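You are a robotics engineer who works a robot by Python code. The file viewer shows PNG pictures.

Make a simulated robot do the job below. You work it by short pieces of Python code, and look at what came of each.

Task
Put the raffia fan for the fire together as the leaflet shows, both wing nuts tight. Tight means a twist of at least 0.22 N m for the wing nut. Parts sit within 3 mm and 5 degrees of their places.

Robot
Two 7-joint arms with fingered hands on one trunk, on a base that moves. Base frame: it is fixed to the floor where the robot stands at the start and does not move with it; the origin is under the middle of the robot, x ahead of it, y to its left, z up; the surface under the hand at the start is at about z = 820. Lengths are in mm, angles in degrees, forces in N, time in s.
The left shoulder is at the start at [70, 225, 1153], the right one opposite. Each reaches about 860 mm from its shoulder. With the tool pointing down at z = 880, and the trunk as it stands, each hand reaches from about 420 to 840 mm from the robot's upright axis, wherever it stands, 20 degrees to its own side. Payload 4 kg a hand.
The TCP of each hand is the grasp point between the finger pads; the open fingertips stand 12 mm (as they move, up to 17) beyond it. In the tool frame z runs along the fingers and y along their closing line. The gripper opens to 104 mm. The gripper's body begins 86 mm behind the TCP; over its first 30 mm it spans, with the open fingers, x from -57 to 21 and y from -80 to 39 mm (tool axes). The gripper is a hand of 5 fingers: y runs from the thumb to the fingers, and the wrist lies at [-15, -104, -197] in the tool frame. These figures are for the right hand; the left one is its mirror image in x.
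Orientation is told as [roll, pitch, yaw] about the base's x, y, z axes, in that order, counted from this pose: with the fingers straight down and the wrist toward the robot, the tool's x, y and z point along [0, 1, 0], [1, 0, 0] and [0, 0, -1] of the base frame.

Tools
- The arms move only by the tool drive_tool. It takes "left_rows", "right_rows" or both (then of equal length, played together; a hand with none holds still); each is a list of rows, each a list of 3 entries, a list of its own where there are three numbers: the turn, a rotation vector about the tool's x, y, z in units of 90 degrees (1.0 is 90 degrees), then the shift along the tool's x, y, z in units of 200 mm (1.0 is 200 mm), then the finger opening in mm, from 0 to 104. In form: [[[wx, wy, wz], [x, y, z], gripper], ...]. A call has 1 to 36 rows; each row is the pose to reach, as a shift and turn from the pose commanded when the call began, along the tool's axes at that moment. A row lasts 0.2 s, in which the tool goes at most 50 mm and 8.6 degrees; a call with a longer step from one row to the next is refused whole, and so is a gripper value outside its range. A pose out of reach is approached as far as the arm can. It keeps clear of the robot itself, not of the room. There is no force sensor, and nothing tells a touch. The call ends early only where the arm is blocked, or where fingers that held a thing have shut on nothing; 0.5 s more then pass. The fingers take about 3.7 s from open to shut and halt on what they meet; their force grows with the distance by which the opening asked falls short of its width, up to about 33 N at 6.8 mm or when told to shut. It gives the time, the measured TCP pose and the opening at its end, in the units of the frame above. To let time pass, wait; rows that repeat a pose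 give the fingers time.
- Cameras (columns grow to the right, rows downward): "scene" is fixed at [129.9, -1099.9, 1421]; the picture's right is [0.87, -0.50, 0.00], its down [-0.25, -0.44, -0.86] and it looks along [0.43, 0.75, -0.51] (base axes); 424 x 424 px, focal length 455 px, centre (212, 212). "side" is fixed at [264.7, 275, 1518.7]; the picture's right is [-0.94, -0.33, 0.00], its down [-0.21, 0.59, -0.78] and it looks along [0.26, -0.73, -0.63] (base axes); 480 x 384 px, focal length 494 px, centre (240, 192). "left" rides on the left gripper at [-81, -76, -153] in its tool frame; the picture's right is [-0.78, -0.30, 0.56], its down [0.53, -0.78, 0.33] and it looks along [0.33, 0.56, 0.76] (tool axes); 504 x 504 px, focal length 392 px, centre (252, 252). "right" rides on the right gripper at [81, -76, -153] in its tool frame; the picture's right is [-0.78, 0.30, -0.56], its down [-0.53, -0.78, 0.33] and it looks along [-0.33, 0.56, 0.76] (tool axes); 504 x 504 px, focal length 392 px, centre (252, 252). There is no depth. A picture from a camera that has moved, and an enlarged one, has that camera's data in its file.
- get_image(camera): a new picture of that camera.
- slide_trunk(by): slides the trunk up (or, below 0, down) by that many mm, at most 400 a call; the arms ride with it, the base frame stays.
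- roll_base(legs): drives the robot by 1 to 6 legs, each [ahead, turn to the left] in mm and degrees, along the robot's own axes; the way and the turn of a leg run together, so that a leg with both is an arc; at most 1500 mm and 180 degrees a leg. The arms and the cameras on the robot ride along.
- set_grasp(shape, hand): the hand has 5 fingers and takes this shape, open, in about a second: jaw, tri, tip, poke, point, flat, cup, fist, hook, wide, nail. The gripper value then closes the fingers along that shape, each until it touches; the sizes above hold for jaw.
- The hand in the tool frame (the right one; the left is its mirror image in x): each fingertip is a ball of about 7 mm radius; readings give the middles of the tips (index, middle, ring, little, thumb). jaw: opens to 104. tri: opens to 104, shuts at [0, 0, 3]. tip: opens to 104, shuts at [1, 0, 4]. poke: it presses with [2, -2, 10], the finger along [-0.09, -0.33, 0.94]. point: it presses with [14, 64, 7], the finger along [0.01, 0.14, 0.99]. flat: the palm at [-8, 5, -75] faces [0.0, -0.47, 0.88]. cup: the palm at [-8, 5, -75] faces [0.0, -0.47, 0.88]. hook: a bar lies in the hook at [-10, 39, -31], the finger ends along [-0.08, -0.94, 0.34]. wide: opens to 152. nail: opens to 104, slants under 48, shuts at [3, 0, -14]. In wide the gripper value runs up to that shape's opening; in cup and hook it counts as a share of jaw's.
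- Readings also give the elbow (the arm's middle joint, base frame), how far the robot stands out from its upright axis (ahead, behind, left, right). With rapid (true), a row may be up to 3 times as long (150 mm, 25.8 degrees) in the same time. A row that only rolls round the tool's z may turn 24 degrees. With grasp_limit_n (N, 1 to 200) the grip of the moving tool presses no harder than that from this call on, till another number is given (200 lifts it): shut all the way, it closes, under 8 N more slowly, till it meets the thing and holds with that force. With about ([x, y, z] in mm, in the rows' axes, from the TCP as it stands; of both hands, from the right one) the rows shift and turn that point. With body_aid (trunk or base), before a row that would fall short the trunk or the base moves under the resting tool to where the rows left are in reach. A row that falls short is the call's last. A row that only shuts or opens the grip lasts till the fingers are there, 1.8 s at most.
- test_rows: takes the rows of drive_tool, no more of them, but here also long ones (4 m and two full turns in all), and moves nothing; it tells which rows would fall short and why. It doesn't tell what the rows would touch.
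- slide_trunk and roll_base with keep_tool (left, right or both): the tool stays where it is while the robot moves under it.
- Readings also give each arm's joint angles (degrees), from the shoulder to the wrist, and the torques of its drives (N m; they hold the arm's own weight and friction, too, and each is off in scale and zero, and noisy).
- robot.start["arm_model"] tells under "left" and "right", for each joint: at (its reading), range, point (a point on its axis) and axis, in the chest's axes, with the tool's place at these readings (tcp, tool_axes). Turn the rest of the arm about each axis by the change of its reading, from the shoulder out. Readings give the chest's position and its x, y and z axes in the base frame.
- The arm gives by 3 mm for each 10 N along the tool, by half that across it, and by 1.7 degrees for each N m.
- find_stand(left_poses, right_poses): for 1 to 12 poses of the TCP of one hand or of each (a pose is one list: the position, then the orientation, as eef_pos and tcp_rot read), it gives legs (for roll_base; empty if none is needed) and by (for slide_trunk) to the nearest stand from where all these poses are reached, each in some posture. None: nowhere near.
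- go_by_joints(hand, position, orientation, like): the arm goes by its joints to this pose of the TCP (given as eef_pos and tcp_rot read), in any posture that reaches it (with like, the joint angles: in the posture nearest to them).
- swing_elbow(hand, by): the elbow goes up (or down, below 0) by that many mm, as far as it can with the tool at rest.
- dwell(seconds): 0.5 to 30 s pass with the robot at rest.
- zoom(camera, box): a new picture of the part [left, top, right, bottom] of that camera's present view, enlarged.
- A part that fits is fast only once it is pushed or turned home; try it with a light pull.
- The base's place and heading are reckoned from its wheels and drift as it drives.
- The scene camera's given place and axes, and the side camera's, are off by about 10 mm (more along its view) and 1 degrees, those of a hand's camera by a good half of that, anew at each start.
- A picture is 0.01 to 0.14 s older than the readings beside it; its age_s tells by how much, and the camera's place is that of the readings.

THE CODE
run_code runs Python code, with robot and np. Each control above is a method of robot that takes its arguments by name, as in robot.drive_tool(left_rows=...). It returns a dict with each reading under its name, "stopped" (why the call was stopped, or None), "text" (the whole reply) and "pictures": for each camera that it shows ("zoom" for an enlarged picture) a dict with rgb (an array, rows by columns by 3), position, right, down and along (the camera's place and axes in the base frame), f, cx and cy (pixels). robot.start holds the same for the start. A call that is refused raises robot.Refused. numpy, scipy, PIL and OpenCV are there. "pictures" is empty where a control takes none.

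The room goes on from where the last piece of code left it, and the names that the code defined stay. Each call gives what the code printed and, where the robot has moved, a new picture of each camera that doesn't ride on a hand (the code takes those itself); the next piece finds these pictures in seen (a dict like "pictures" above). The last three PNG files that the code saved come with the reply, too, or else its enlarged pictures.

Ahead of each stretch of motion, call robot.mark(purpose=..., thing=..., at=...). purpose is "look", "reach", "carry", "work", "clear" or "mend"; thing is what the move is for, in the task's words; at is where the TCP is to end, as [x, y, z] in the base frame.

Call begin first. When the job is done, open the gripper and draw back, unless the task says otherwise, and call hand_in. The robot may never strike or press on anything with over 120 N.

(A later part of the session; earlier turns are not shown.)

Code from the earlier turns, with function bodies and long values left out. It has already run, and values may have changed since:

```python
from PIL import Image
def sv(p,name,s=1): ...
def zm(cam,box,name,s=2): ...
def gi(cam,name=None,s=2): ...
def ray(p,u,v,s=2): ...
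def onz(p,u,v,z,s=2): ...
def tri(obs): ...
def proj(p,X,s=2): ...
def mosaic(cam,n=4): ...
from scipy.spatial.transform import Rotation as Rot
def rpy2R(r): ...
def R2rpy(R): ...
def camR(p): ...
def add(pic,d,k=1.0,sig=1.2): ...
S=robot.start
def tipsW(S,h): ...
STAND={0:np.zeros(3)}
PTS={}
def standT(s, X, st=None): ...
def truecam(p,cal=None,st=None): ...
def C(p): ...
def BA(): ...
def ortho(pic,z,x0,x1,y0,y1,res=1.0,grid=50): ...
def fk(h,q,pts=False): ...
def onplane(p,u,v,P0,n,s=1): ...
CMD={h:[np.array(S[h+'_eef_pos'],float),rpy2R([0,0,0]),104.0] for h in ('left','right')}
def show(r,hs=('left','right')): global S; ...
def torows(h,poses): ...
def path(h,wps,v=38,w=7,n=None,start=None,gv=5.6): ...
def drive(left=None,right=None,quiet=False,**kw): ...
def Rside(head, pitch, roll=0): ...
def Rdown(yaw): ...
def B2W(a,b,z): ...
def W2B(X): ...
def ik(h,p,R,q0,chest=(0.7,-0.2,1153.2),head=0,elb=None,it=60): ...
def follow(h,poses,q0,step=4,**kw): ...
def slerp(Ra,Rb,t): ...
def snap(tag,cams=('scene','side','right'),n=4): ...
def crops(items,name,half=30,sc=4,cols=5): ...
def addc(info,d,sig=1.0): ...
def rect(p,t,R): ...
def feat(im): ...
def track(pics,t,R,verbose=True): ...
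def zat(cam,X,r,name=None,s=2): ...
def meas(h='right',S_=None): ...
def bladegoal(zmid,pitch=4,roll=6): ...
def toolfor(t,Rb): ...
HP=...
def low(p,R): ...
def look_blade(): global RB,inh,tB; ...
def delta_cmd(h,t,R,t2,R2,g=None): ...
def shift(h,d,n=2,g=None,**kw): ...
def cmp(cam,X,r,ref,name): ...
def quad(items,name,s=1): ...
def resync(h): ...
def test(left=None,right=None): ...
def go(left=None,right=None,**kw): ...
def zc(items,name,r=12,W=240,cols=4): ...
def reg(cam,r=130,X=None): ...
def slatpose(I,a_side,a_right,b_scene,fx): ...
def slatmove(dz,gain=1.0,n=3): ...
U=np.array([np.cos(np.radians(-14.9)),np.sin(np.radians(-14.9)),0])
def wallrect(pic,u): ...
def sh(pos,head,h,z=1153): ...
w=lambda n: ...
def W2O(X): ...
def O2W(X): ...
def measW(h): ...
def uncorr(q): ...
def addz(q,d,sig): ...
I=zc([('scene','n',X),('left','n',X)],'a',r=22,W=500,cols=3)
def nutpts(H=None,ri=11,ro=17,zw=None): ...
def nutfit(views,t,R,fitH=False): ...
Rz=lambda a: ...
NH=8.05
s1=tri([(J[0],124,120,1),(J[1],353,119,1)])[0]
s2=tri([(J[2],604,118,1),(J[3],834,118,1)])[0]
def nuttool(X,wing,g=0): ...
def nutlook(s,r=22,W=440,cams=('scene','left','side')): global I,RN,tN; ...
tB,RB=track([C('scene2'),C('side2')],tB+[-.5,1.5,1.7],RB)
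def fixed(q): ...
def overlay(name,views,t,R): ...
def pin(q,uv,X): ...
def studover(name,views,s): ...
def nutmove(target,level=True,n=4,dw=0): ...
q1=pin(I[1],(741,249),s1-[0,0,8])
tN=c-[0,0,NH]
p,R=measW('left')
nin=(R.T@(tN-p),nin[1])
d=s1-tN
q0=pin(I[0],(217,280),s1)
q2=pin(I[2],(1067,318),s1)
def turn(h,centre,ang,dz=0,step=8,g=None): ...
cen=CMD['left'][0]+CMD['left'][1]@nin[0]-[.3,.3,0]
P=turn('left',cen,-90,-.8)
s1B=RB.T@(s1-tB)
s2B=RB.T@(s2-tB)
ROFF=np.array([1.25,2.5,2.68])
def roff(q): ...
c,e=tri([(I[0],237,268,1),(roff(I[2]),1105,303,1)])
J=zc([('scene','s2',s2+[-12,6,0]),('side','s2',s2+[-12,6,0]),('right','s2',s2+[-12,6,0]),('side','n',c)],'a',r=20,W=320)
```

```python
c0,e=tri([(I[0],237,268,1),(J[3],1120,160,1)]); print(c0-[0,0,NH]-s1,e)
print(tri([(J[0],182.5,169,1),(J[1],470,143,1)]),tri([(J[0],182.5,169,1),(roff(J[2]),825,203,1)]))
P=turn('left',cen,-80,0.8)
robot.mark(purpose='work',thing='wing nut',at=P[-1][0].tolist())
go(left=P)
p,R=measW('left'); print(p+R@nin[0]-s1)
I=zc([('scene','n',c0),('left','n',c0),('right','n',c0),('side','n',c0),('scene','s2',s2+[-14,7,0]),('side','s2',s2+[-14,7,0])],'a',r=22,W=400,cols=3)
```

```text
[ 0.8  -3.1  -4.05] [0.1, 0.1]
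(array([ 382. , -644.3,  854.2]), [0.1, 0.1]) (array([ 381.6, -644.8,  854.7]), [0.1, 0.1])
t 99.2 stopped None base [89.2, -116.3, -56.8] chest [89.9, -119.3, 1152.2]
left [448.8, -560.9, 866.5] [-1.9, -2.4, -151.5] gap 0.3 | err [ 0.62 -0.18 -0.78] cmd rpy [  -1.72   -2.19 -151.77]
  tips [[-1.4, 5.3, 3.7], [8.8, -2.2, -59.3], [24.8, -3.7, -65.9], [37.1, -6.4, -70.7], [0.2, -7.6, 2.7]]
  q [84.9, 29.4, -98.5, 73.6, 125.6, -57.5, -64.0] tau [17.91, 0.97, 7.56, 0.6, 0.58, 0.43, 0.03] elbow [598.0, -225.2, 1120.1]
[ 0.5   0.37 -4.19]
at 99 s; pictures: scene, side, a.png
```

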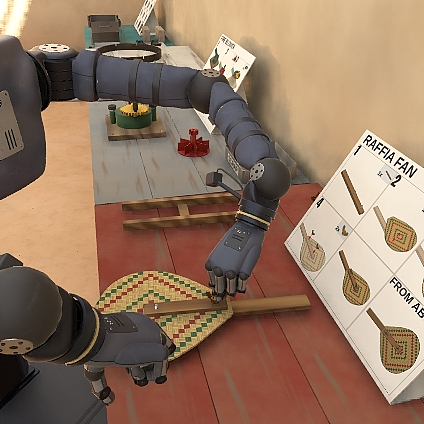

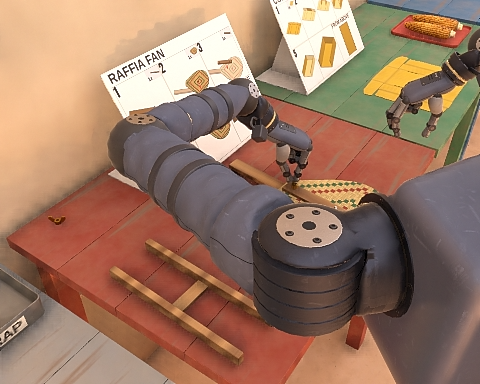

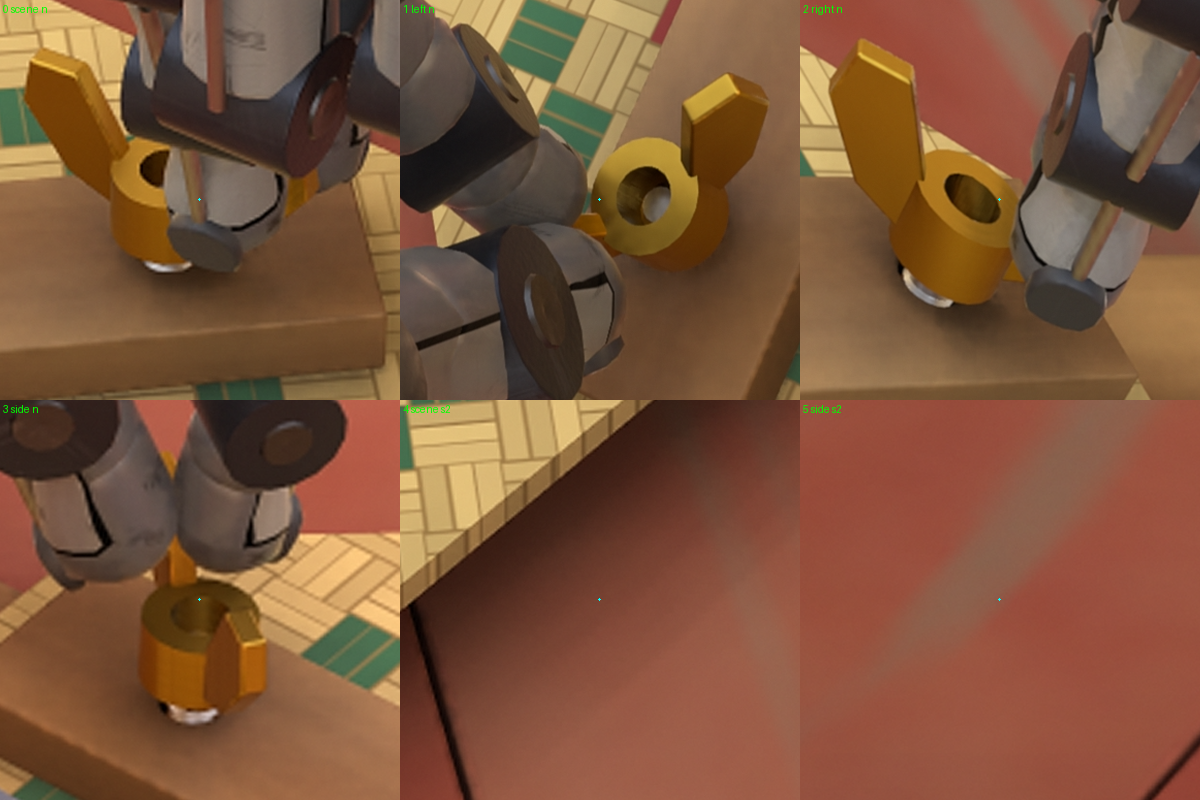

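```python
P=turn('left',cen,88,0.3)
robot.mark(purpose='mend',thing='raffia fan',at=P[-1][0].tolist())
go(left=P)
p,R=measW('left'); print(p+R@nin[0]-s1)
I=zc([('scene','n',c0),('left','n',c0),('side','n',c0),('scene','s2',s2),('side','s2',s2)],'a',r=24,W=300,cols=5)
```

```text
t 102.0 stopped None base [89.2, -116.3, -56.8] chest [90.0, -119.9, 1154.0]
left [456.0, -546.7, 867.4] [-2.0, -2.5, -63.5] gap 0.3 | err [ 0.44 -0.69 -0.18] cmd rpy [ -1.72  -2.19 -63.77]
  tips [[-1.9, 5.0, 3.2], [8.8, -2.2, -59.3], [24.8, -3.7, -65.9], [37.1, -6.4, -70.7], [1.6, -8.1, 2.0]]
  q [96.3, 31.6, -114.8, 108.6, 45.0, -58.6, 90.4] tau [15.66, 0.71, 7.33, -0.13, -0.82, 0.12, 0.14] elbow [607.1, -210.9, 1175.7]
[ 1.01 -0.22 -3.27]
at 102 s; pictures: scene, side, a.png
```

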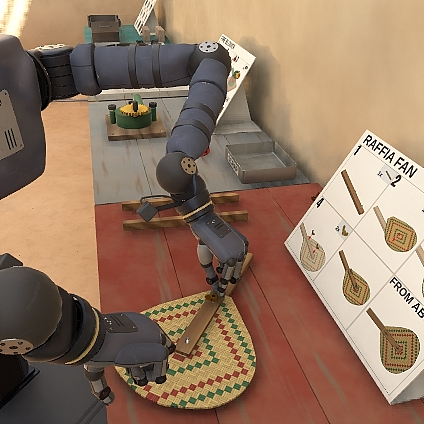

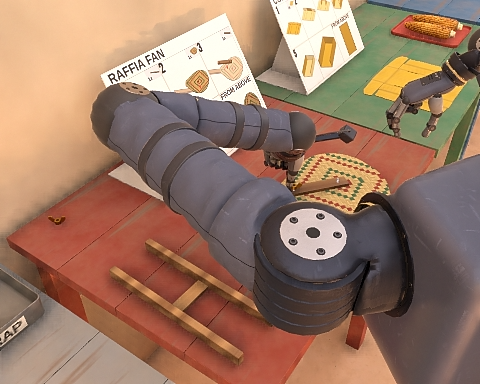

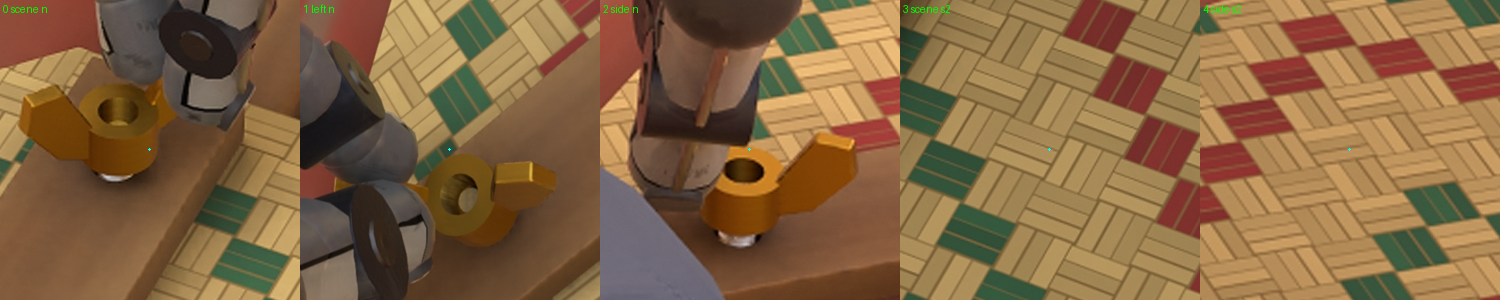

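```python
P=turn('left',cen,28,0)
robot.mark(purpose='mend',thing='raffia fan',at=P[-1][0].tolist())
go(left=P)
p0,Rc,_=CMD['left']
robot.mark(purpose='clear',thing='wing nut',at=(p0+[0,0,35]).tolist())
go(left=[(p0,Rc,16)]+path('left',[(p0+[0,0,35],Rc,24)],start=(p0,Rc,16),n=4))
I=zc([('scene','n',c0),('left','n',c0),('right','n',c0),('side','n',c0),('scene','s2',s2),('left','s2',s2),('right','s2',s2),('side','s2',s2)],'a',r=26,W=320,cols=4)
```

```text
t 103.4 stopped None base [89.2, -116.3, -56.8] chest [90.0, -119.4, 1156.0]
left [454.0, -541.3, 866.5] [-1.8, -2.5, -35.7] gap 0.3 | err [ 1.43 -0.19 -1.08] cmd rpy [ -1.72  -2.19 -35.77]
  tips [[-1.9, 5.0, 3.2], [8.8, -2.2, -59.3], [24.8, -3.7, -65.9], [37.1, -6.4, -70.7], [1.6, -8.1, 2.0]]
  q [93.5, 23.1, -111.6, 105.7, 48.4, -81.4, 114.5] tau [15.96, 0.9, 6.55, 0.39, -1.08, -0.32, 0.16] elbow [581.4, -253.9, 1166.3]
t 105.9 stopped None base [89.2, -116.3, -56.8] chest [90.3, -119.7, 1154.1]
left [453.2, -541.9, 902.0] [-1.8, -2.6, -35.7] gap 24.7 | err [ 0.63 -0.79 -0.58] cmd rpy [ -1.72  -2.19 -35.77]
  tips [[0.6, 17.9, 3.5], [9.3, -2.6, -46.4], [24.7, -7.4, -55.5], [36.1, -8.0, -61.4], [-0.3, -19.7, 3.2]]
  q [97.7, 24.1, -109.6, 107.3, 52.9, -83.0, 112.3] tau [15.32, 0.64, 7.04, 0.01, -0.71, -0.23, -0.02] elbow [582.4, -248.6, 1188.5]
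at 106 s; pictures: scene, side, a.png
```

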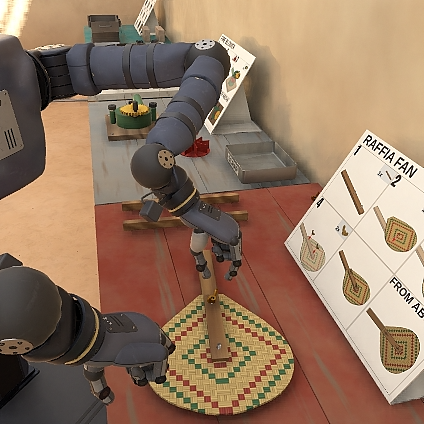

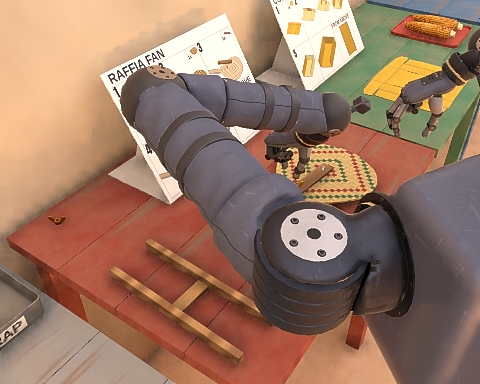

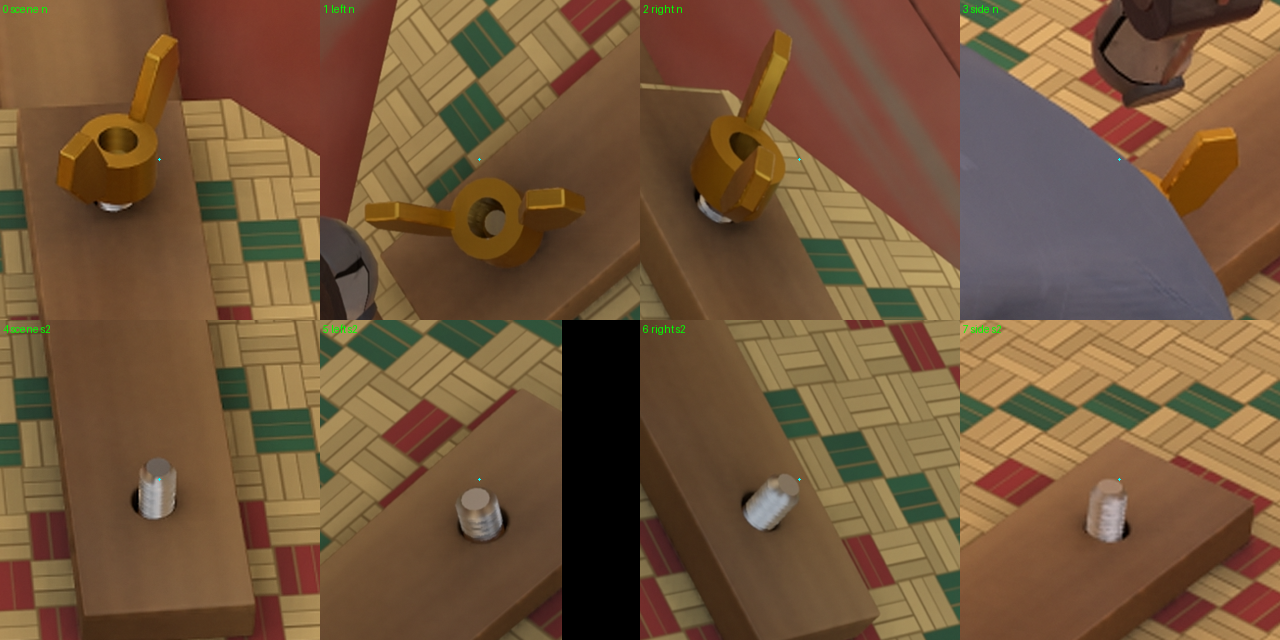

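```python
s2=tri([(I[4],158,467,1),(I[7],1109.5,485.5,1)])[0]
ql=pin(I[5],(475.5,499),s2); lo=ql['position']-I[5]['position']; ql=dict(I[1]); ql['position']=ql['position']+lo; ql['cam']='x'
t1,R1n,_=nutfit([(I[0],dict(c=(118,141),i=(80,133),o=(62,154),o2=(169,36),i2=(156,55),bot=[(110,203),(140,196),(153,175)])),(ql,dict(c=(487,217),i=(527,195),o=(567,195),i2=(401,211),o2=(367,211))),(roff(I[2]),dict(c=(745,149),o2=(783,33),i2=(780,56)))],c0-[0,0,8],Rz(-140))
s1=np.r_[t1[:2],s2[2]]; print(s1,s2,np.linalg.norm(s1-s2),'depth',t1[2]-s2[2])
n2=PTS['n2'].copy(); Rv=Rdown(-71.6-STAND[1][2]); Rn=Rv@Rot.from_euler('y',15,degrees=True).as_matrix()
pn=W2O(n2)+Rv@[14,0.5,0]; pn[2]=n2[2]-8.6+13; pn=pn-Rn@[0,0,3.3]
HL=HP*[-1,1,1,1]; print('max u',((np.array([O2W(x) for x in pn+HL[:,:3]@Rn.T])@U)+HL[:,3]).max())
Ra=CMD['left'][1]
P=path('left',[(np.array([660,-365,915.]),slerp(Ra,Rn,.55),24),(pn+[-22,8,42],Rn,24),(pn+[0,0,9],Rn,24)],v=30)
PR=path('right',[(np.array([175,-785,945.]),Rdown(22),44)],n=14)
robot.mark(purpose='reach',thing='wing nut',at=pn.tolist())
go(left=P,right=PR,grasp_limit_n=5)
p,R=measW('left'); print('nut from pinch',Rv.T@(n2-p-R@[0,0,3.3]))
I=zc([('scene','n',n2),('left','n',n2),('side','n',n2)],'a',r=32,W=440,cols=3)
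```

```text
pin [ 1.59 -0.73  0.78]
nut [ 433.39 -549.29  850.48] axis [0.016, -0.013, 1.0] tilt 1.2 wing -148.2 rms 0.50 H 8.05 camoff [0. 0. 0.]
[ 433.39 -549.29  854.2 ] [ 393.3 -645.2  854.2] 103.95286888742451 depth -3.7222840649161526
max u 982.963450841456
t 111.2 stopped None base [89.2, -116.3, -56.8] chest [90.5, -119.5, 1154.3]
left [892.4, -299.6, 843.0] [14.9, -0.2, -70.8] gap 24.7 | err [-0.8  -0.44 -2.33] cmd rpy [ 15.     0.   -71.09]
  tips [[0.6, 17.9, 3.5], [9.3, -2.6, -46.4], [24.7, -7.4, -55.5], [36.1, -8.0, -61.4], [-0.3, -19.7, 3.2]]
  q [94.9, 71.4, -119.4, 71.4, 96.6, -27.6, -18.9] tau [11.42, -0.46, 6.07, -0.73, -0.24, 1.16, 0.06] elbow [639.5, 10.8, 1154.7]
right [174.9, -784.3, 944.3] [-0.3, 0.0, 22.0] gap 43.8 | err [-0.1  0.7 -0.7] cmd rpy [ 0.  0. 22.]
  tips [[9.3, 29.3, 4.5], [-8.8, 28.3, 3.3], [-25.0, -7.1, -55.1], [-36.0, -9.6, -61.6], [0.0, -29.7, 3.7]]
  q [63.4, 42.6, -41.1, 67.3, 92.9, -91.6, -61.8] tau [16.58, 3.04, 5.99, 3.15, 0.68, 0.31, -0.05] elbow [-112.3, -608.3, 1056.4]
nut from pinch [-13.09  -0.78  11.07]
at 111 s; pictures: scene, side, a.png
```

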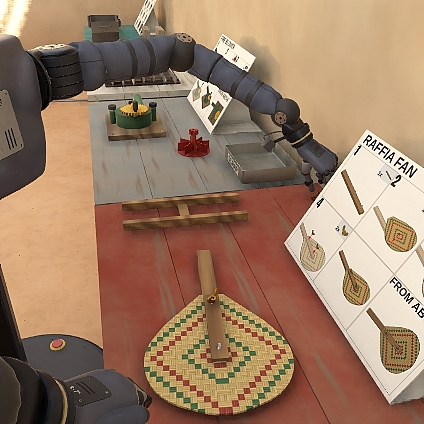

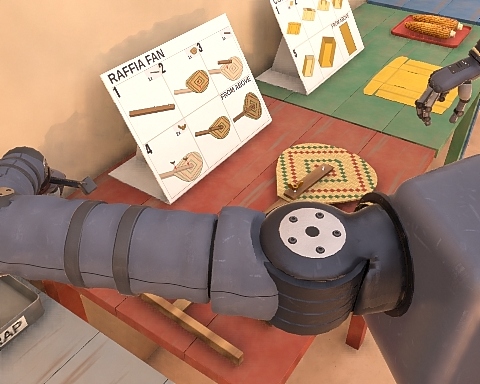

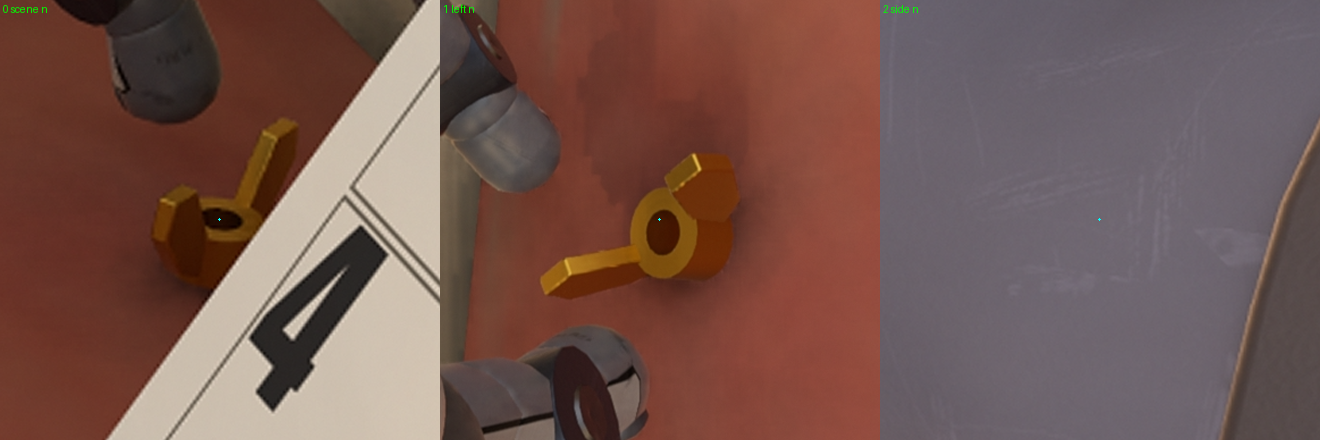

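```python
def handoff(handobs,fixobs):
    A=np.eye(3)*.01;b=np.zeros(3)
    for q,uv,X in handobs:
        o,d=ray(q,*uv,1);Mx=np.eye(3)-np.outer(d,d);A+=Mx;b+=Mx@(X-o)
    for q,uv,X in fixobs:
        o,d=ray(q,*uv,1);Mx=(np.eye(3)-np.outer(d,d))*.4;A+=Mx;b+=Mx@(o-X)
    return np.linalg.solve(A,b)
dl=handoff([(I[1],(663,232),n2)],[(I[0],(166,72),O2W(tipsW(S,'left')[4]))]); print(dl)
e=Rv.T@(n2-p-dl-R@[0,0,3.3]); print(e)
mv=e-[-14,-0.8,5.2]; print(mv)
shift('left',Rv@(mv*[.8,.8,1]),n=4)
p,R=measW('left'); print('nut from pinch',Rv.T@(n2-p-dl-R@[0,0,3.3]))
I=zc([('scene','n',n2),('left','n',n2)],'a',r=32,W=440,cols=3)
```

```text
[-1.32 -1.31  1.96]
[-11.42  -1.6   13.03]
[ 2.58 -0.8   7.83]
t 112.2 stopped None base [89.2, -116.3, -56.8] chest [90.5, -119.6, 1154.3]
left [895.3, -298.0, 836.8] [15.0, -0.2, -70.8] gap 24.7 | err [ 0.35 -0.11 -0.7 ] cmd rpy [ 15.     0.   -71.09]
  tips [[0.6, 17.9, 3.5], [9.3, -2.6, -46.4], [24.7, -7.4, -55.5], [36.1, -8.0, -61.4], [-0.3, -19.7, 3.2]]
  q [93.5, 70.9, -119.0, 70.2, 98.0, -26.7, -20.4] tau [11.45, -0.17, 5.92, -0.98, -0.13, 1.09, 0.05] elbow [639.0, 7.8, 1150.1]
nut from pinch [-14.69  -1.05   6.83]
at 112 s; pictures: scene, side, a.png
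```

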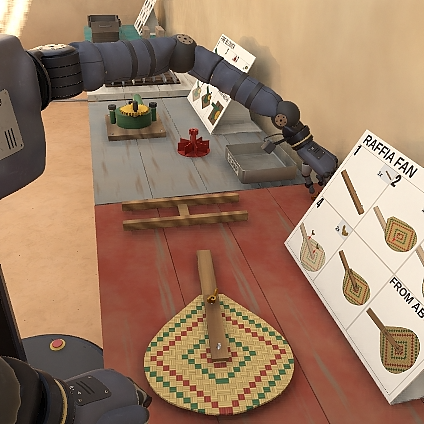

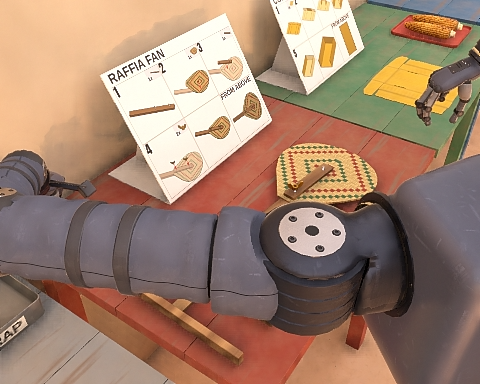

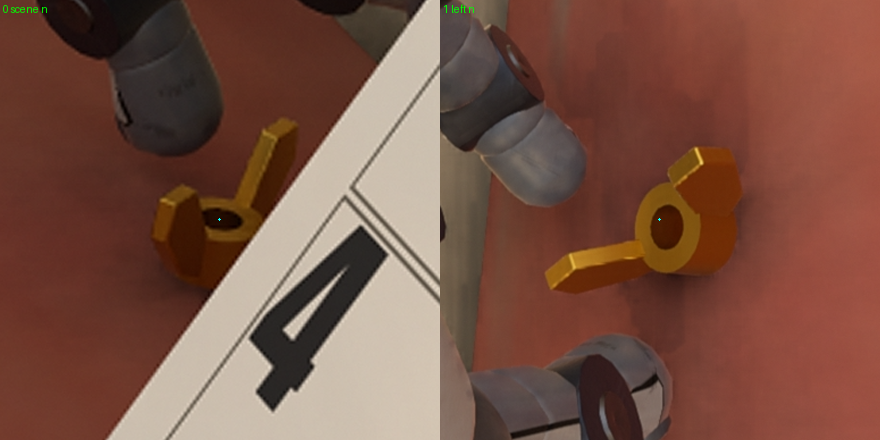

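```python
dl=handoff([(I[1],(667,227),n2)],[(I[0],(170,104),O2W(tipsW(S,'left')[4]))]); e=Rv.T@(n2-p-dl-R@[0,0,3.3]); print(dl,e)
p0=CMD['left'][0]+Rv@[(e[0]+14)*.6,0,1.3]
go(left=[(p0,Rn,g) for g in (20,14,0,0)],grasp_limit_n=5)
I=zc([('scene','n',n2),('left','n',n2)],'a',r=32,W=360,cols=3)
```

```text
[-0.09 -0.89  1.22] [-15.99  -1.05   6.1 ]
t 114.9 stopped None base [89.2, -116.3, -56.8] chest [90.6, -119.5, 1154.3]
left [893.4, -297.4, 835.6] [15.0, -0.2, -70.8] gap 1.8 | err [-0.42  0.87 -0.6 ] cmd rpy [ 15.     0.   -71.09]
  tips [[-0.9, 8.3, 4.3], [8.9, -2.7, -50.7], [25.2, -6.5, -59.1], [35.8, -7.7, -65.6], [-0.1, -5.4, 1.6]]
  q [93.4, 71.0, -119.1, 70.4, 97.7, -26.5, -20.1] tau [11.15, 0.31, 6.21, -0.79, -0.17, 1.14, 0.0] elbow [639.0, 7.8, 1150.1]
at 115 s; pictures: scene, side, a.png
```

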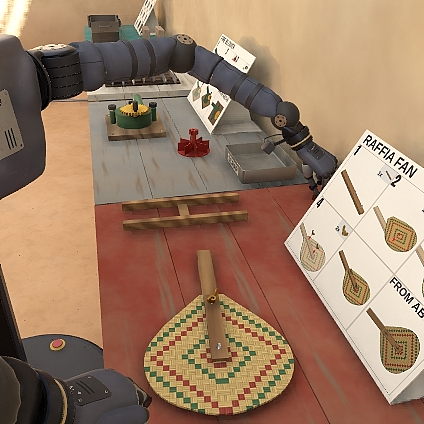

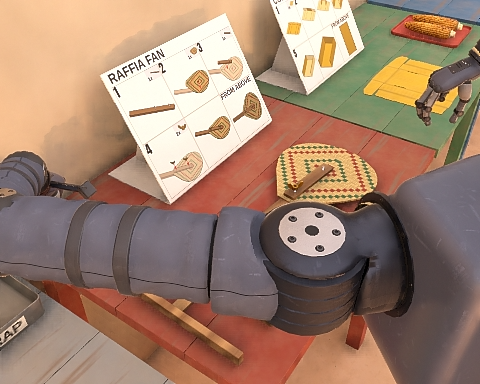

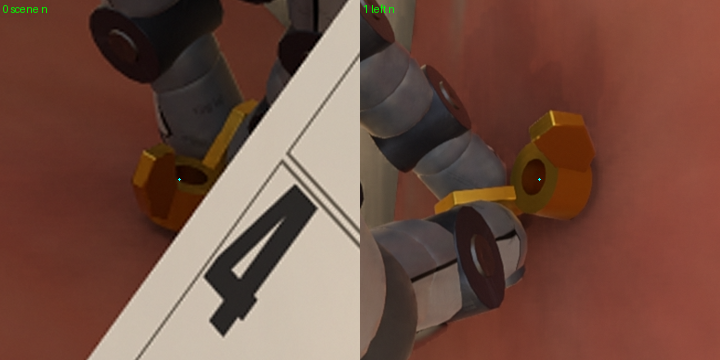

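```python
p,R=measW('left')
tN,RN,off=nutfit([(I[0],dict(c=(191,176),i=(163,146),o=(147,155),i2=(237,112))),(I[1],dict(c=(534,177),i=(533,130),o=(552,117),i2=(452,201),top=[(511,180),(556,172),(534,212)],bot=[(592,180),(580,212),(565,219)]))],n2-[0,0,8],Rz(-161))
nin=(R.T@(tN-p-off),R.T@RN); print(nin)
w0=-115; p0=CMD['left'][0]; hov=nuttool(s2+[0,0,9],w0); print(R2rpy(hov[1]))
L=[(p0+[0,0,z],Rn,0) for z in (4,11,19)]
P=L+path('left',[(p0+[-22,0,48],Rn,0),(np.array([660,-365,920.]),slerp(Rn,hov[1],.4),0),(hov[0]+[25,25,32],hov[1],0),hov],v=32,start=L[-1])
print(len(P),test(left=P[1::2]+[nuttool(s2,w0-a) for a in range(0,181,12)]),len(P[1::2]))
robot.mark(purpose='carry',thing='wing nut',at=nuttool(s2,w0)[0].tolist())
go(left=P,grasp_limit_n=6)
nutlook(s2,25,W=380,cams=('scene','left','right','side'))
```

```text
nut [ 875.4  -311.21  822.56] axis [0.071, -0.066, 0.995] tilt 5.6 wing -164.4 rms 0.26 H 8.05 camoff [ 0.9  -1.55 -0.73]
(array([-17.91,   0.3 ,   7.95]), array([[-0.95, -0.08,  0.3 ],
       [-0.05,  0.99,  0.09],
       [-0.31,  0.07, -0.95]]))
[ 17.67  -5.07 -21.4 ]
left hand would fall short: row 31 (row 31: the arm is stretched; short by 1.0 mm and 3.0 degrees; the last pose is in reach with the trunk moved by -50.0 mm; with body_aid the robot looks for a place from which the rows are in reach)
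30 False 15
t 121.3 stopped None base [89.2, -116.3, -56.8] chest [89.2, -119.8, 1154.7]
left [405.1, -628.0, 874.0] [17.5, -5.1, -21.1] gap 0.0 | err [ 0.18  0.37 -2.14] cmd rpy [ 17.67  -5.07 -21.4 ]
  tips [[-1.8, 7.1, 3.7], [8.0, -2.2, -57.5], [24.6, -3.6, -65.9], [37.3, -4.1, -70.4], [-0.3, -5.5, 2.6]]
  q [83.2, -9.2, -99.2, 57.3, 50.7, -104.4, 96.2] tau [17.24, 0.72, 4.82, 0.86, -0.81, -0.23, -0.01] elbow [430.0, -361.7, 1113.8]
pred nut-stud [0.24 0.31 6.91] wing -114.7
at 121 s; pictures: scene, side, a.png
```

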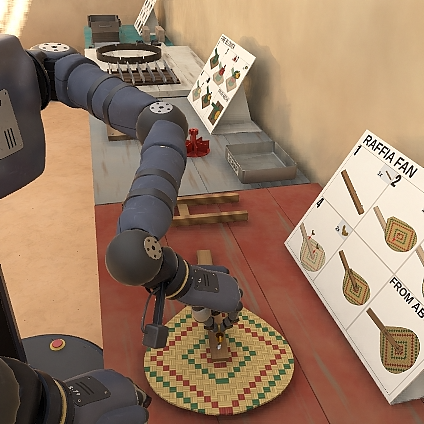

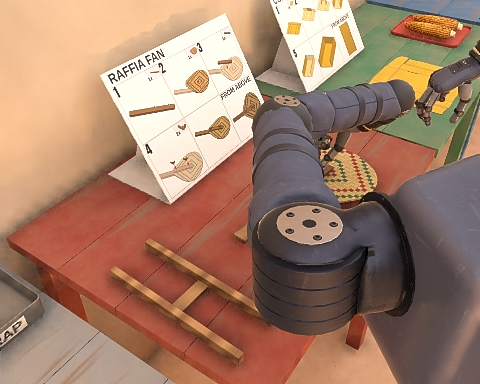

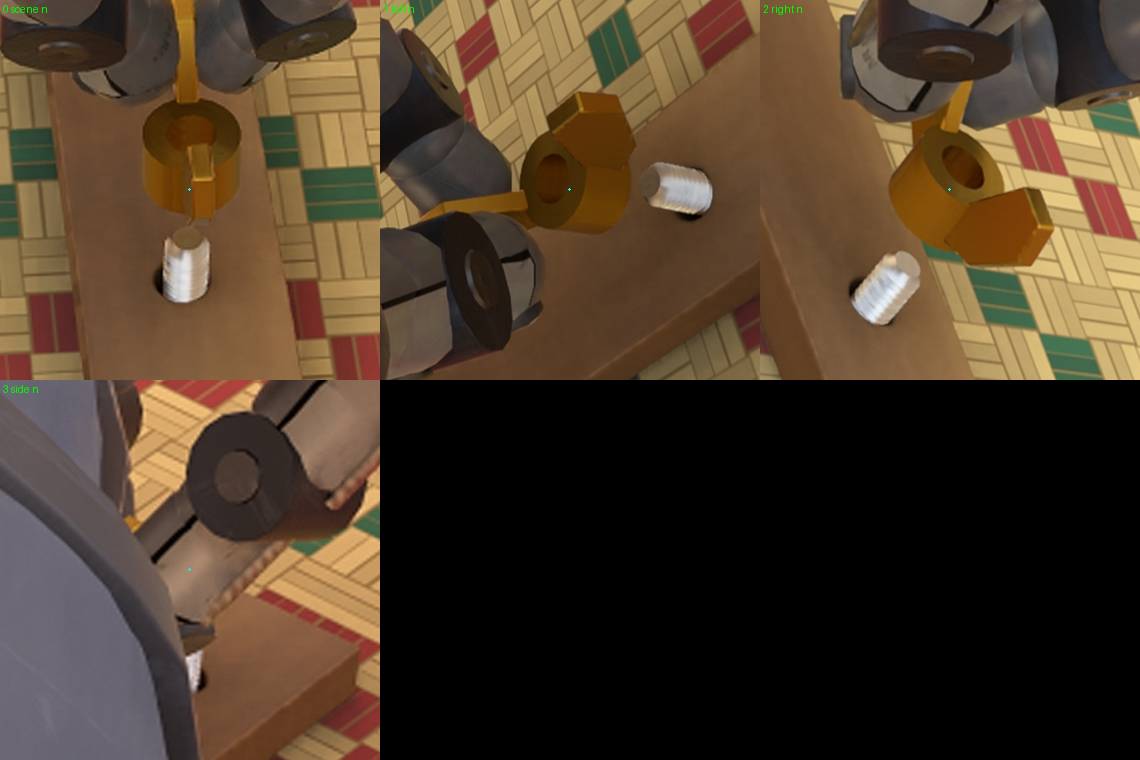

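```python
q0=pin(I[0],(187.5,237.5),s2); q1=pin(I[1],(651,182),s2); q2=pin(I[2],(907,265),s2); ROFF=q2['position']-I[2]['position']; SOFF=q0['position']-I[0]['position']
tN,RN,_=nutfit([(q0,dict(c=(191.5,132),i=(200,146),o=(203,181),bot=[(146,188),(165,208),(230,199)],top=[(143,132),(165,104),(240,132),(215,103)])),
 (q1,dict(c=(552,178),i=(553,119),o=(578,101),top=[(521,180),(584,180),(548,224)],bot=[(630,190),(617,224),(597,233)])),
 (q2,dict(c=(963,167),i=(1031,189),o=(1046,226),bot=[(889,187),(903,224),(935,248)],top=[(923,140),(1004,185),(950,128)]))],tN,RN)
print(tN-s2); p,R=measW('left'); nin=(R.T@(tN-p),R.T@RN); print(nin)
overlay('a',[q0,q1,q2],tN,RN); Image.open('a.png').crop((0,0,1140,380)).save('b.png')
if np.linalg.norm((tN-s2)[:2])<5:
    go(left=nutmove(s2+[0,0,1.8]))
    nutlook(s2,25,W=380,cams=('scene','left','right'))
```

```text
pin [ 0.02 -0.05 -0.03]
pin [0.92 3.93 2.7 ]
pin [1.25 2.32 2.61]
nut [ 395.26 -642.02  861.01] axis [0.01, -0.006, 1.0] tilt 0.6 wing -116.7 rms 0.22 H 8.05 camoff [0. 0. 0.]
[1.96 3.18 6.81]
(array([-14.8 ,   0.82,   9.08]), array([[-0.95, -0.12,  0.3 ],
       [-0.09,  0.99,  0.1 ],
       [-0.31,  0.07, -0.95]]))
t 122.4 stopped None base [89.2, -116.3, -56.8] chest [88.7, -120.0, 1155.0]
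left [404.4, -632.1, 870.9] [17.5, -5.5, -21.3] gap 0.0 | err [ 1.56 -0.62 -0.18] cmd rpy [ 17.58  -5.7  -21.39]
  tips [[-1.8, 7.1, 3.7], [8.0, -2.2, -57.5], [24.6, -3.6, -65.9], [37.3, -4.1, -70.4], [-0.3, -5.5, 2.6]]
  q [80.8, -10.0, -96.1, 55.9, 46.1, -105.5, 94.9] tau [17.55, -0.78, 4.18, 1.06, -0.89, -0.28, 0.08] elbow [425.0, -362.8, 1101.3]
pred nut-stud [ 1.27 -0.94  3.73] wing -116.9
at 122 s; pictures: scene, side, b.png, a.png
```

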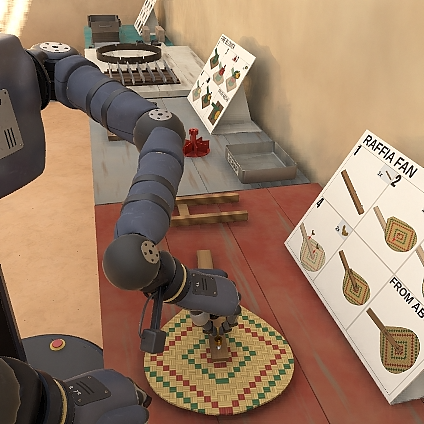

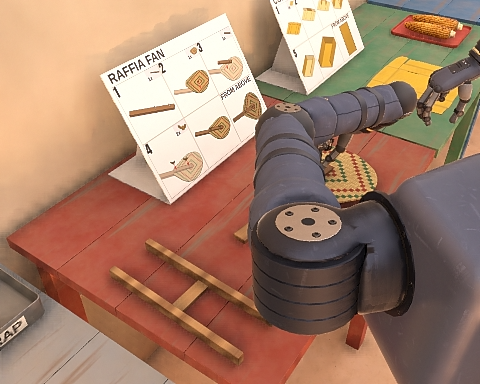

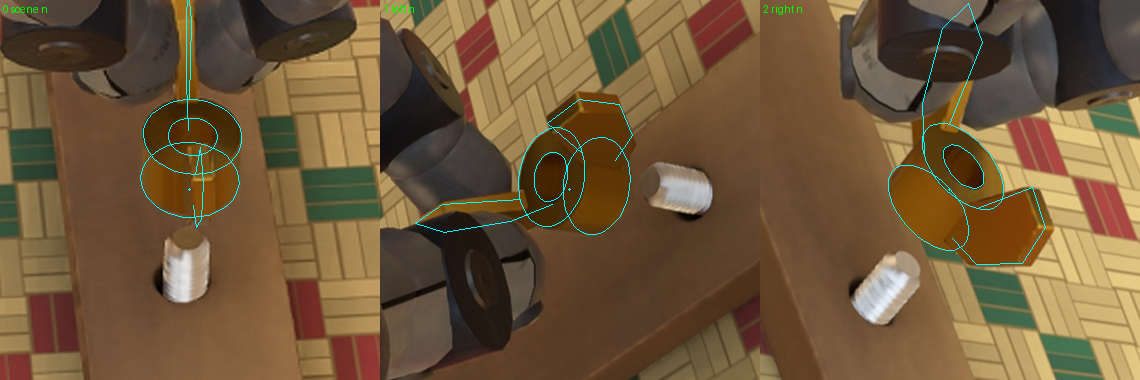

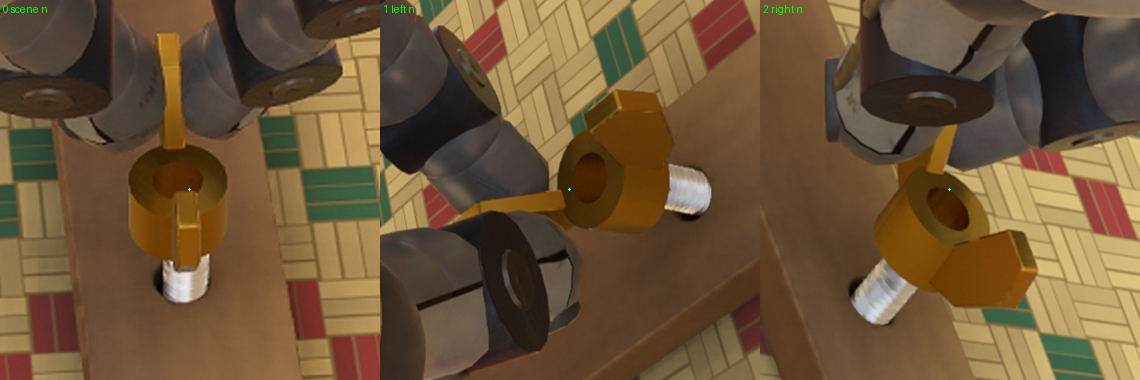

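```python
def nutc(c_scene,c_left,c_right,l_stud):
    global tN,nin
    q0=pin(I[0],(187.5,237.5),s2); q1=pin(I[1],l_stud,s2); q2=pin(I[2],(907,265),s2)
    c,e=tri([(q0,*c_scene,1),(q1,*c_left,1),(q2,*c_right,1)]); tN=c-[0,0,NH]; print('nut-stud',tN-s2,e)
    p,R=measW('left'); nin=(R.T@(tN-p),nin[1])
nutc((178,180),(589,177),(948,209),(650,182))
d=s2-tN; shift('left',[d[0]*.7,d[1]*.7,d[2]+0.8],n=3)
nutlook(s2,25,W=380,cams=('scene','left','right'))
```

```text
pin [ 0.02 -0.05 -0.03]
pin [0.64 3.8  2.56]
pin [1.25 2.32 2.61]
nut-stud [-1.8   0.    3.85] [0.1, 0.2, 0.1]
t 123.3 stopped None base [89.2, -116.3, -56.8] chest [88.8, -120.0, 1155.0]
left [404.2, -631.2, 867.4] [17.5, -5.5, -21.3] gap 0.0 | err [ 0.1   0.28 -0.63] cmd rpy [ 17.58  -5.7  -21.39]
  tips [[-1.8, 7.1, 3.7], [8.0, -2.2, -57.5], [24.6, -3.6, -65.9], [37.3, -4.1, -70.4], [-0.3, -5.5, 2.6]]
  q [80.5, -10.0, -96.2, 55.5, 45.8, -105.0, 94.8] tau [16.82, -0.91, 4.79, 1.01, -0.88, -0.22, 0.11] elbow [426.5, -365.2, 1098.1]
pred nut-stud [-1.99  0.9   0.35] wing -116.9
at 123 s; pictures: scene, side, a.png
```

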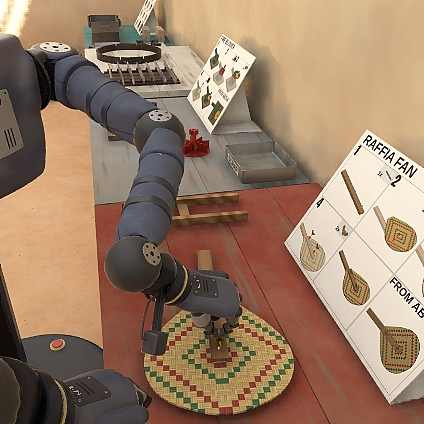

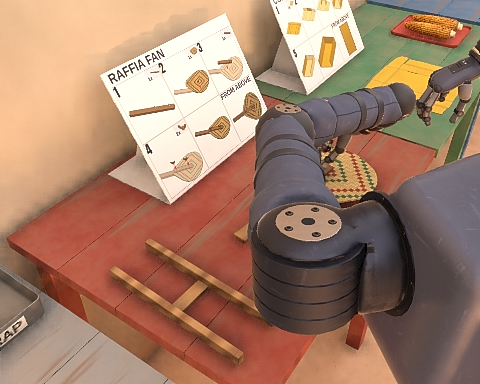

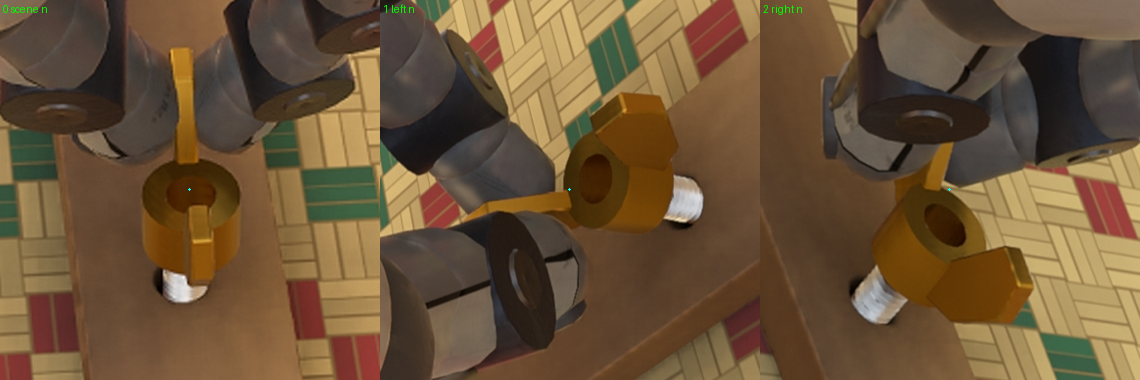

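```python
nutc((191.5,194),(594.5,179),(945,225),(642,191))
d=s2-tN
if np.hypot(*d[:2])<1.1:
    shift('left',[d[0]*.5,d[1]*.5,d[2]-3.0],n=4)
    nutlook(s2,25,W=380,cams=('scene','left','right'))
```

```text
pin [ 0.02 -0.05 -0.03]
pin [0.76 2.32 1.95]
pin [1.26 2.32 2.61]
nut-stud [ 0.   -0.4   0.65] [0.1, 0.1, 0.0]
t 124.3 stopped None base [89.2, -116.3, -56.8] chest [88.9, -120.0, 1155.0]
left [404.5, -631.3, 865.3] [17.5, -5.5, -21.3] gap 0.0 | err [ 0.4  -0.02  0.92] cmd rpy [ 17.58  -5.7  -21.39]
  tips [[-1.8, 7.1, 3.7], [8.0, -2.2, -57.5], [24.6, -3.6, -65.9], [37.3, -4.1, -70.4], [-0.3, -5.5, 2.6]]
  q [80.2, -10.0, -96.3, 55.3, 45.7, -104.8, 94.9] tau [17.17, -0.4, 4.1, 0.84, -1.01, -0.17, 0.09] elbow [426.1, -363.9, 1098.6]
pred nut-stud [ 0.3  -0.5  -1.45] wing -116.9
at 124 s; pictures: scene, side, a.png
```

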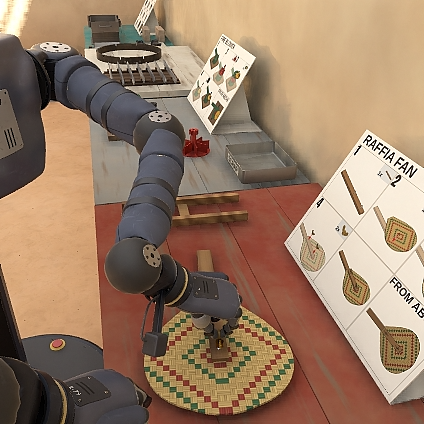

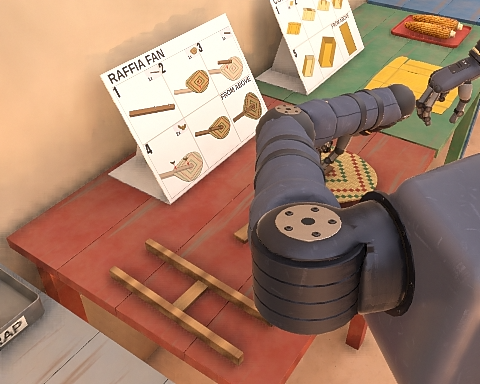

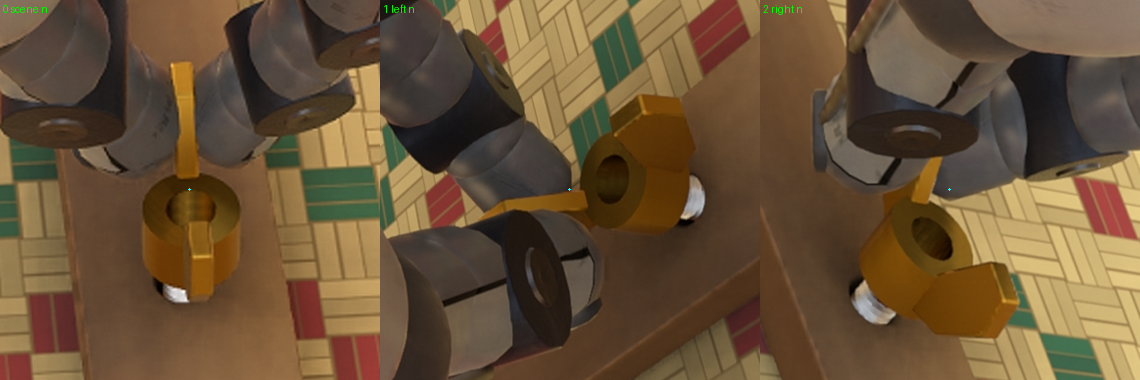

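```python
nutc((191.5,210),(612.5,179),(932,240),(643,189))
cen=CMD['left'][0]+CMD['left'][1]@nin[0]+[0,.3,0]
P=turn('left',cen,-35,-2.0)
robot.mark(purpose='work',thing='wing nut',at=P[-1][0].tolist())
go(left=P)
nutlook(s2,25,W=380,cams=('scene','left','right'))
```

```text
pin [ 0.02 -0.05 -0.03]
pin [0.64 2.54 2.  ]
pin [1.26 2.32 2.61]
nut-stud [ 0.2  -0.4  -2.55] [0.1, 0.1, 0.1]
t 125.9 stopped None base [89.2, -116.3, -56.8] chest [89.2, -120.5, 1154.3]
left [409.7, -634.5, 864.8] [17.7, -5.7, -56.5] gap 0.0 | err [-0.3   0.75  2.42] cmd rpy [ 17.58  -5.7  -56.39]
  tips [[-1.8, 7.1, 3.7], [8.0, -2.2, -57.5], [24.6, -3.6, -65.9], [37.3, -4.1, -70.4], [-1.5, -6.3, 2.7]]
  q [81.0, 4.9, -97.8, 80.6, 37.1, -88.2, 77.0] tau [17.69, 0.88, 6.21, 1.09, -1.05, 0.14, 0.05] elbow [500.3, -321.3, 1100.7]
pred nut-stud [-0.61  0.46 -3.09] wing -152.1
at 126 s; pictures: scene, side, a.png
```

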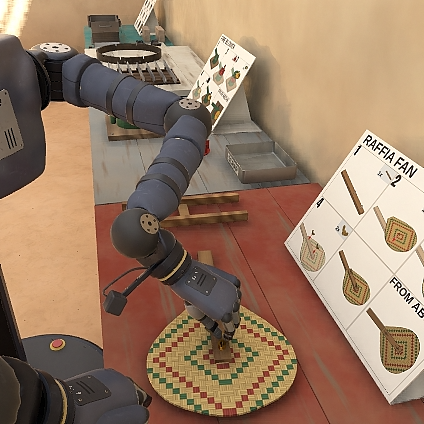

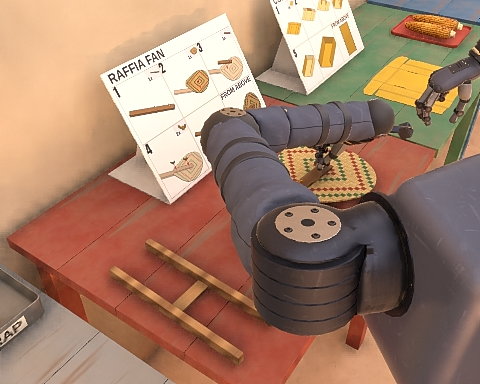

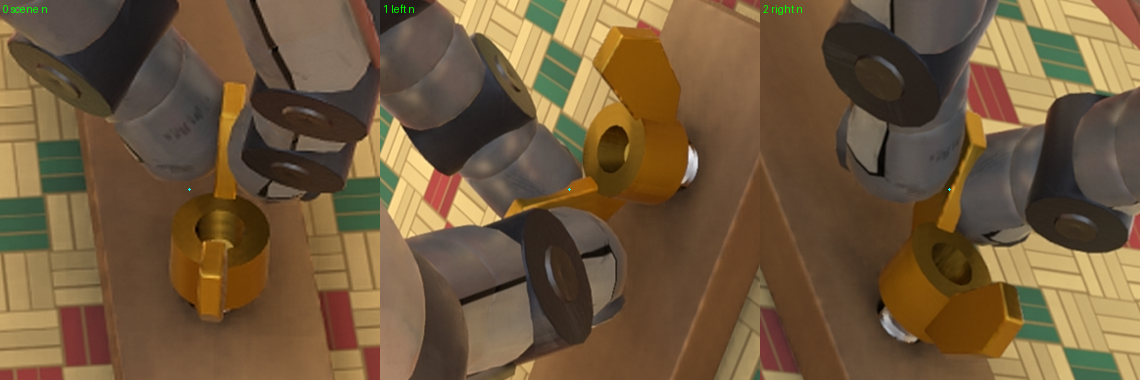

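```python
c,e=tri([(I[0],221,229,1),(roff(I[2]),952,262,1)]); print(c-[0,0,NH]-s2,e); s2n=np.r_[c[:2],s2[2]]
p0,Rc,_=CMD['left']; ax=(s1+[1,-2,0]-s2n); ax/=np.linalg.norm(ax); hd=np.degrees(np.arctan2(ax[1],ax[0])); print(hd)
Rh=Rdown(hd-180-STAND[1][2])@Rot.from_euler('y',-12,degrees=True).as_matrix()
ph=W2O(s1+128*ax); ph[2]=s2[2]-2-20+11+14
P0=[(p0,Rc,16)]
P=P0+path('left',[(p0+[0,0,28],Rc,22),(W2O(s1)+[15,10,62],slerp(Rc,Rh,.55),38),(ph,Rh,52)],start=P0[0],v=28)
robot.mark(purpose='reach',thing='handle of the fan',at=(ph-[0,0,16]).tolist())
go(left=P)
tB,RB=track([zat(c,s2,135) for c in('scene','side')],np.r_[s2n[:2],838],Rz(hd))
I=zc([('scene','n1',s1+[0,0,6]),('side','n1',s1+[0,0,6]),('right','n1',s1+[0,0,6]),('scene','n2',s2n+[0,0,6]),('side','n2',s2n+[0,0,6]),('right','n2',s2n+[0,0,6])],'a',r=24,W=360,cols=3)
r=robot.get_image(camera='left'); print(r.keys()); sv(r['pictures']['left'],'b.png')
```

```text
[ 2.8  -3.7  -4.05] [0.1, 0.1]
68.58392786306361
t 130.4 stopped None base [89.2, -116.3, -56.8] chest [89.2, -120.3, 1153.8]
left [487.5, -426.8, 857.3] [-12.0, 0.0, -110.8] gap 50.6 | err [ 1.67 -0.1   0.1 ] cmd rpy [ -12.      0.   -110.91]
  tips [[0.8, 33.3, 4.2], [8.9, -3.9, -48.1], [25.1, -6.5, -56.3], [36.3, -8.1, -61.5], [0.1, -33.2, 2.4]]
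  q [72.8, 60.1, -87.7, 108.5, 95.3, -45.3, -9.0] tau [11.37, 2.72, 6.88, 1.89, 0.1, 0.86, 0.03] elbow [644.1, -50.4, 1101.8]
n [(94, 0.26), (81, 0.14)] mid [ 395.58 -647.56  838.14] neck [ 437.51 -551.28  837.83] rpy [ 0.09  0.17 66.47]
dict_keys(['stopped', 'text', 'taken', 'pictures'])
at 130 s; pictures: scene, side, a.png, b.png
```

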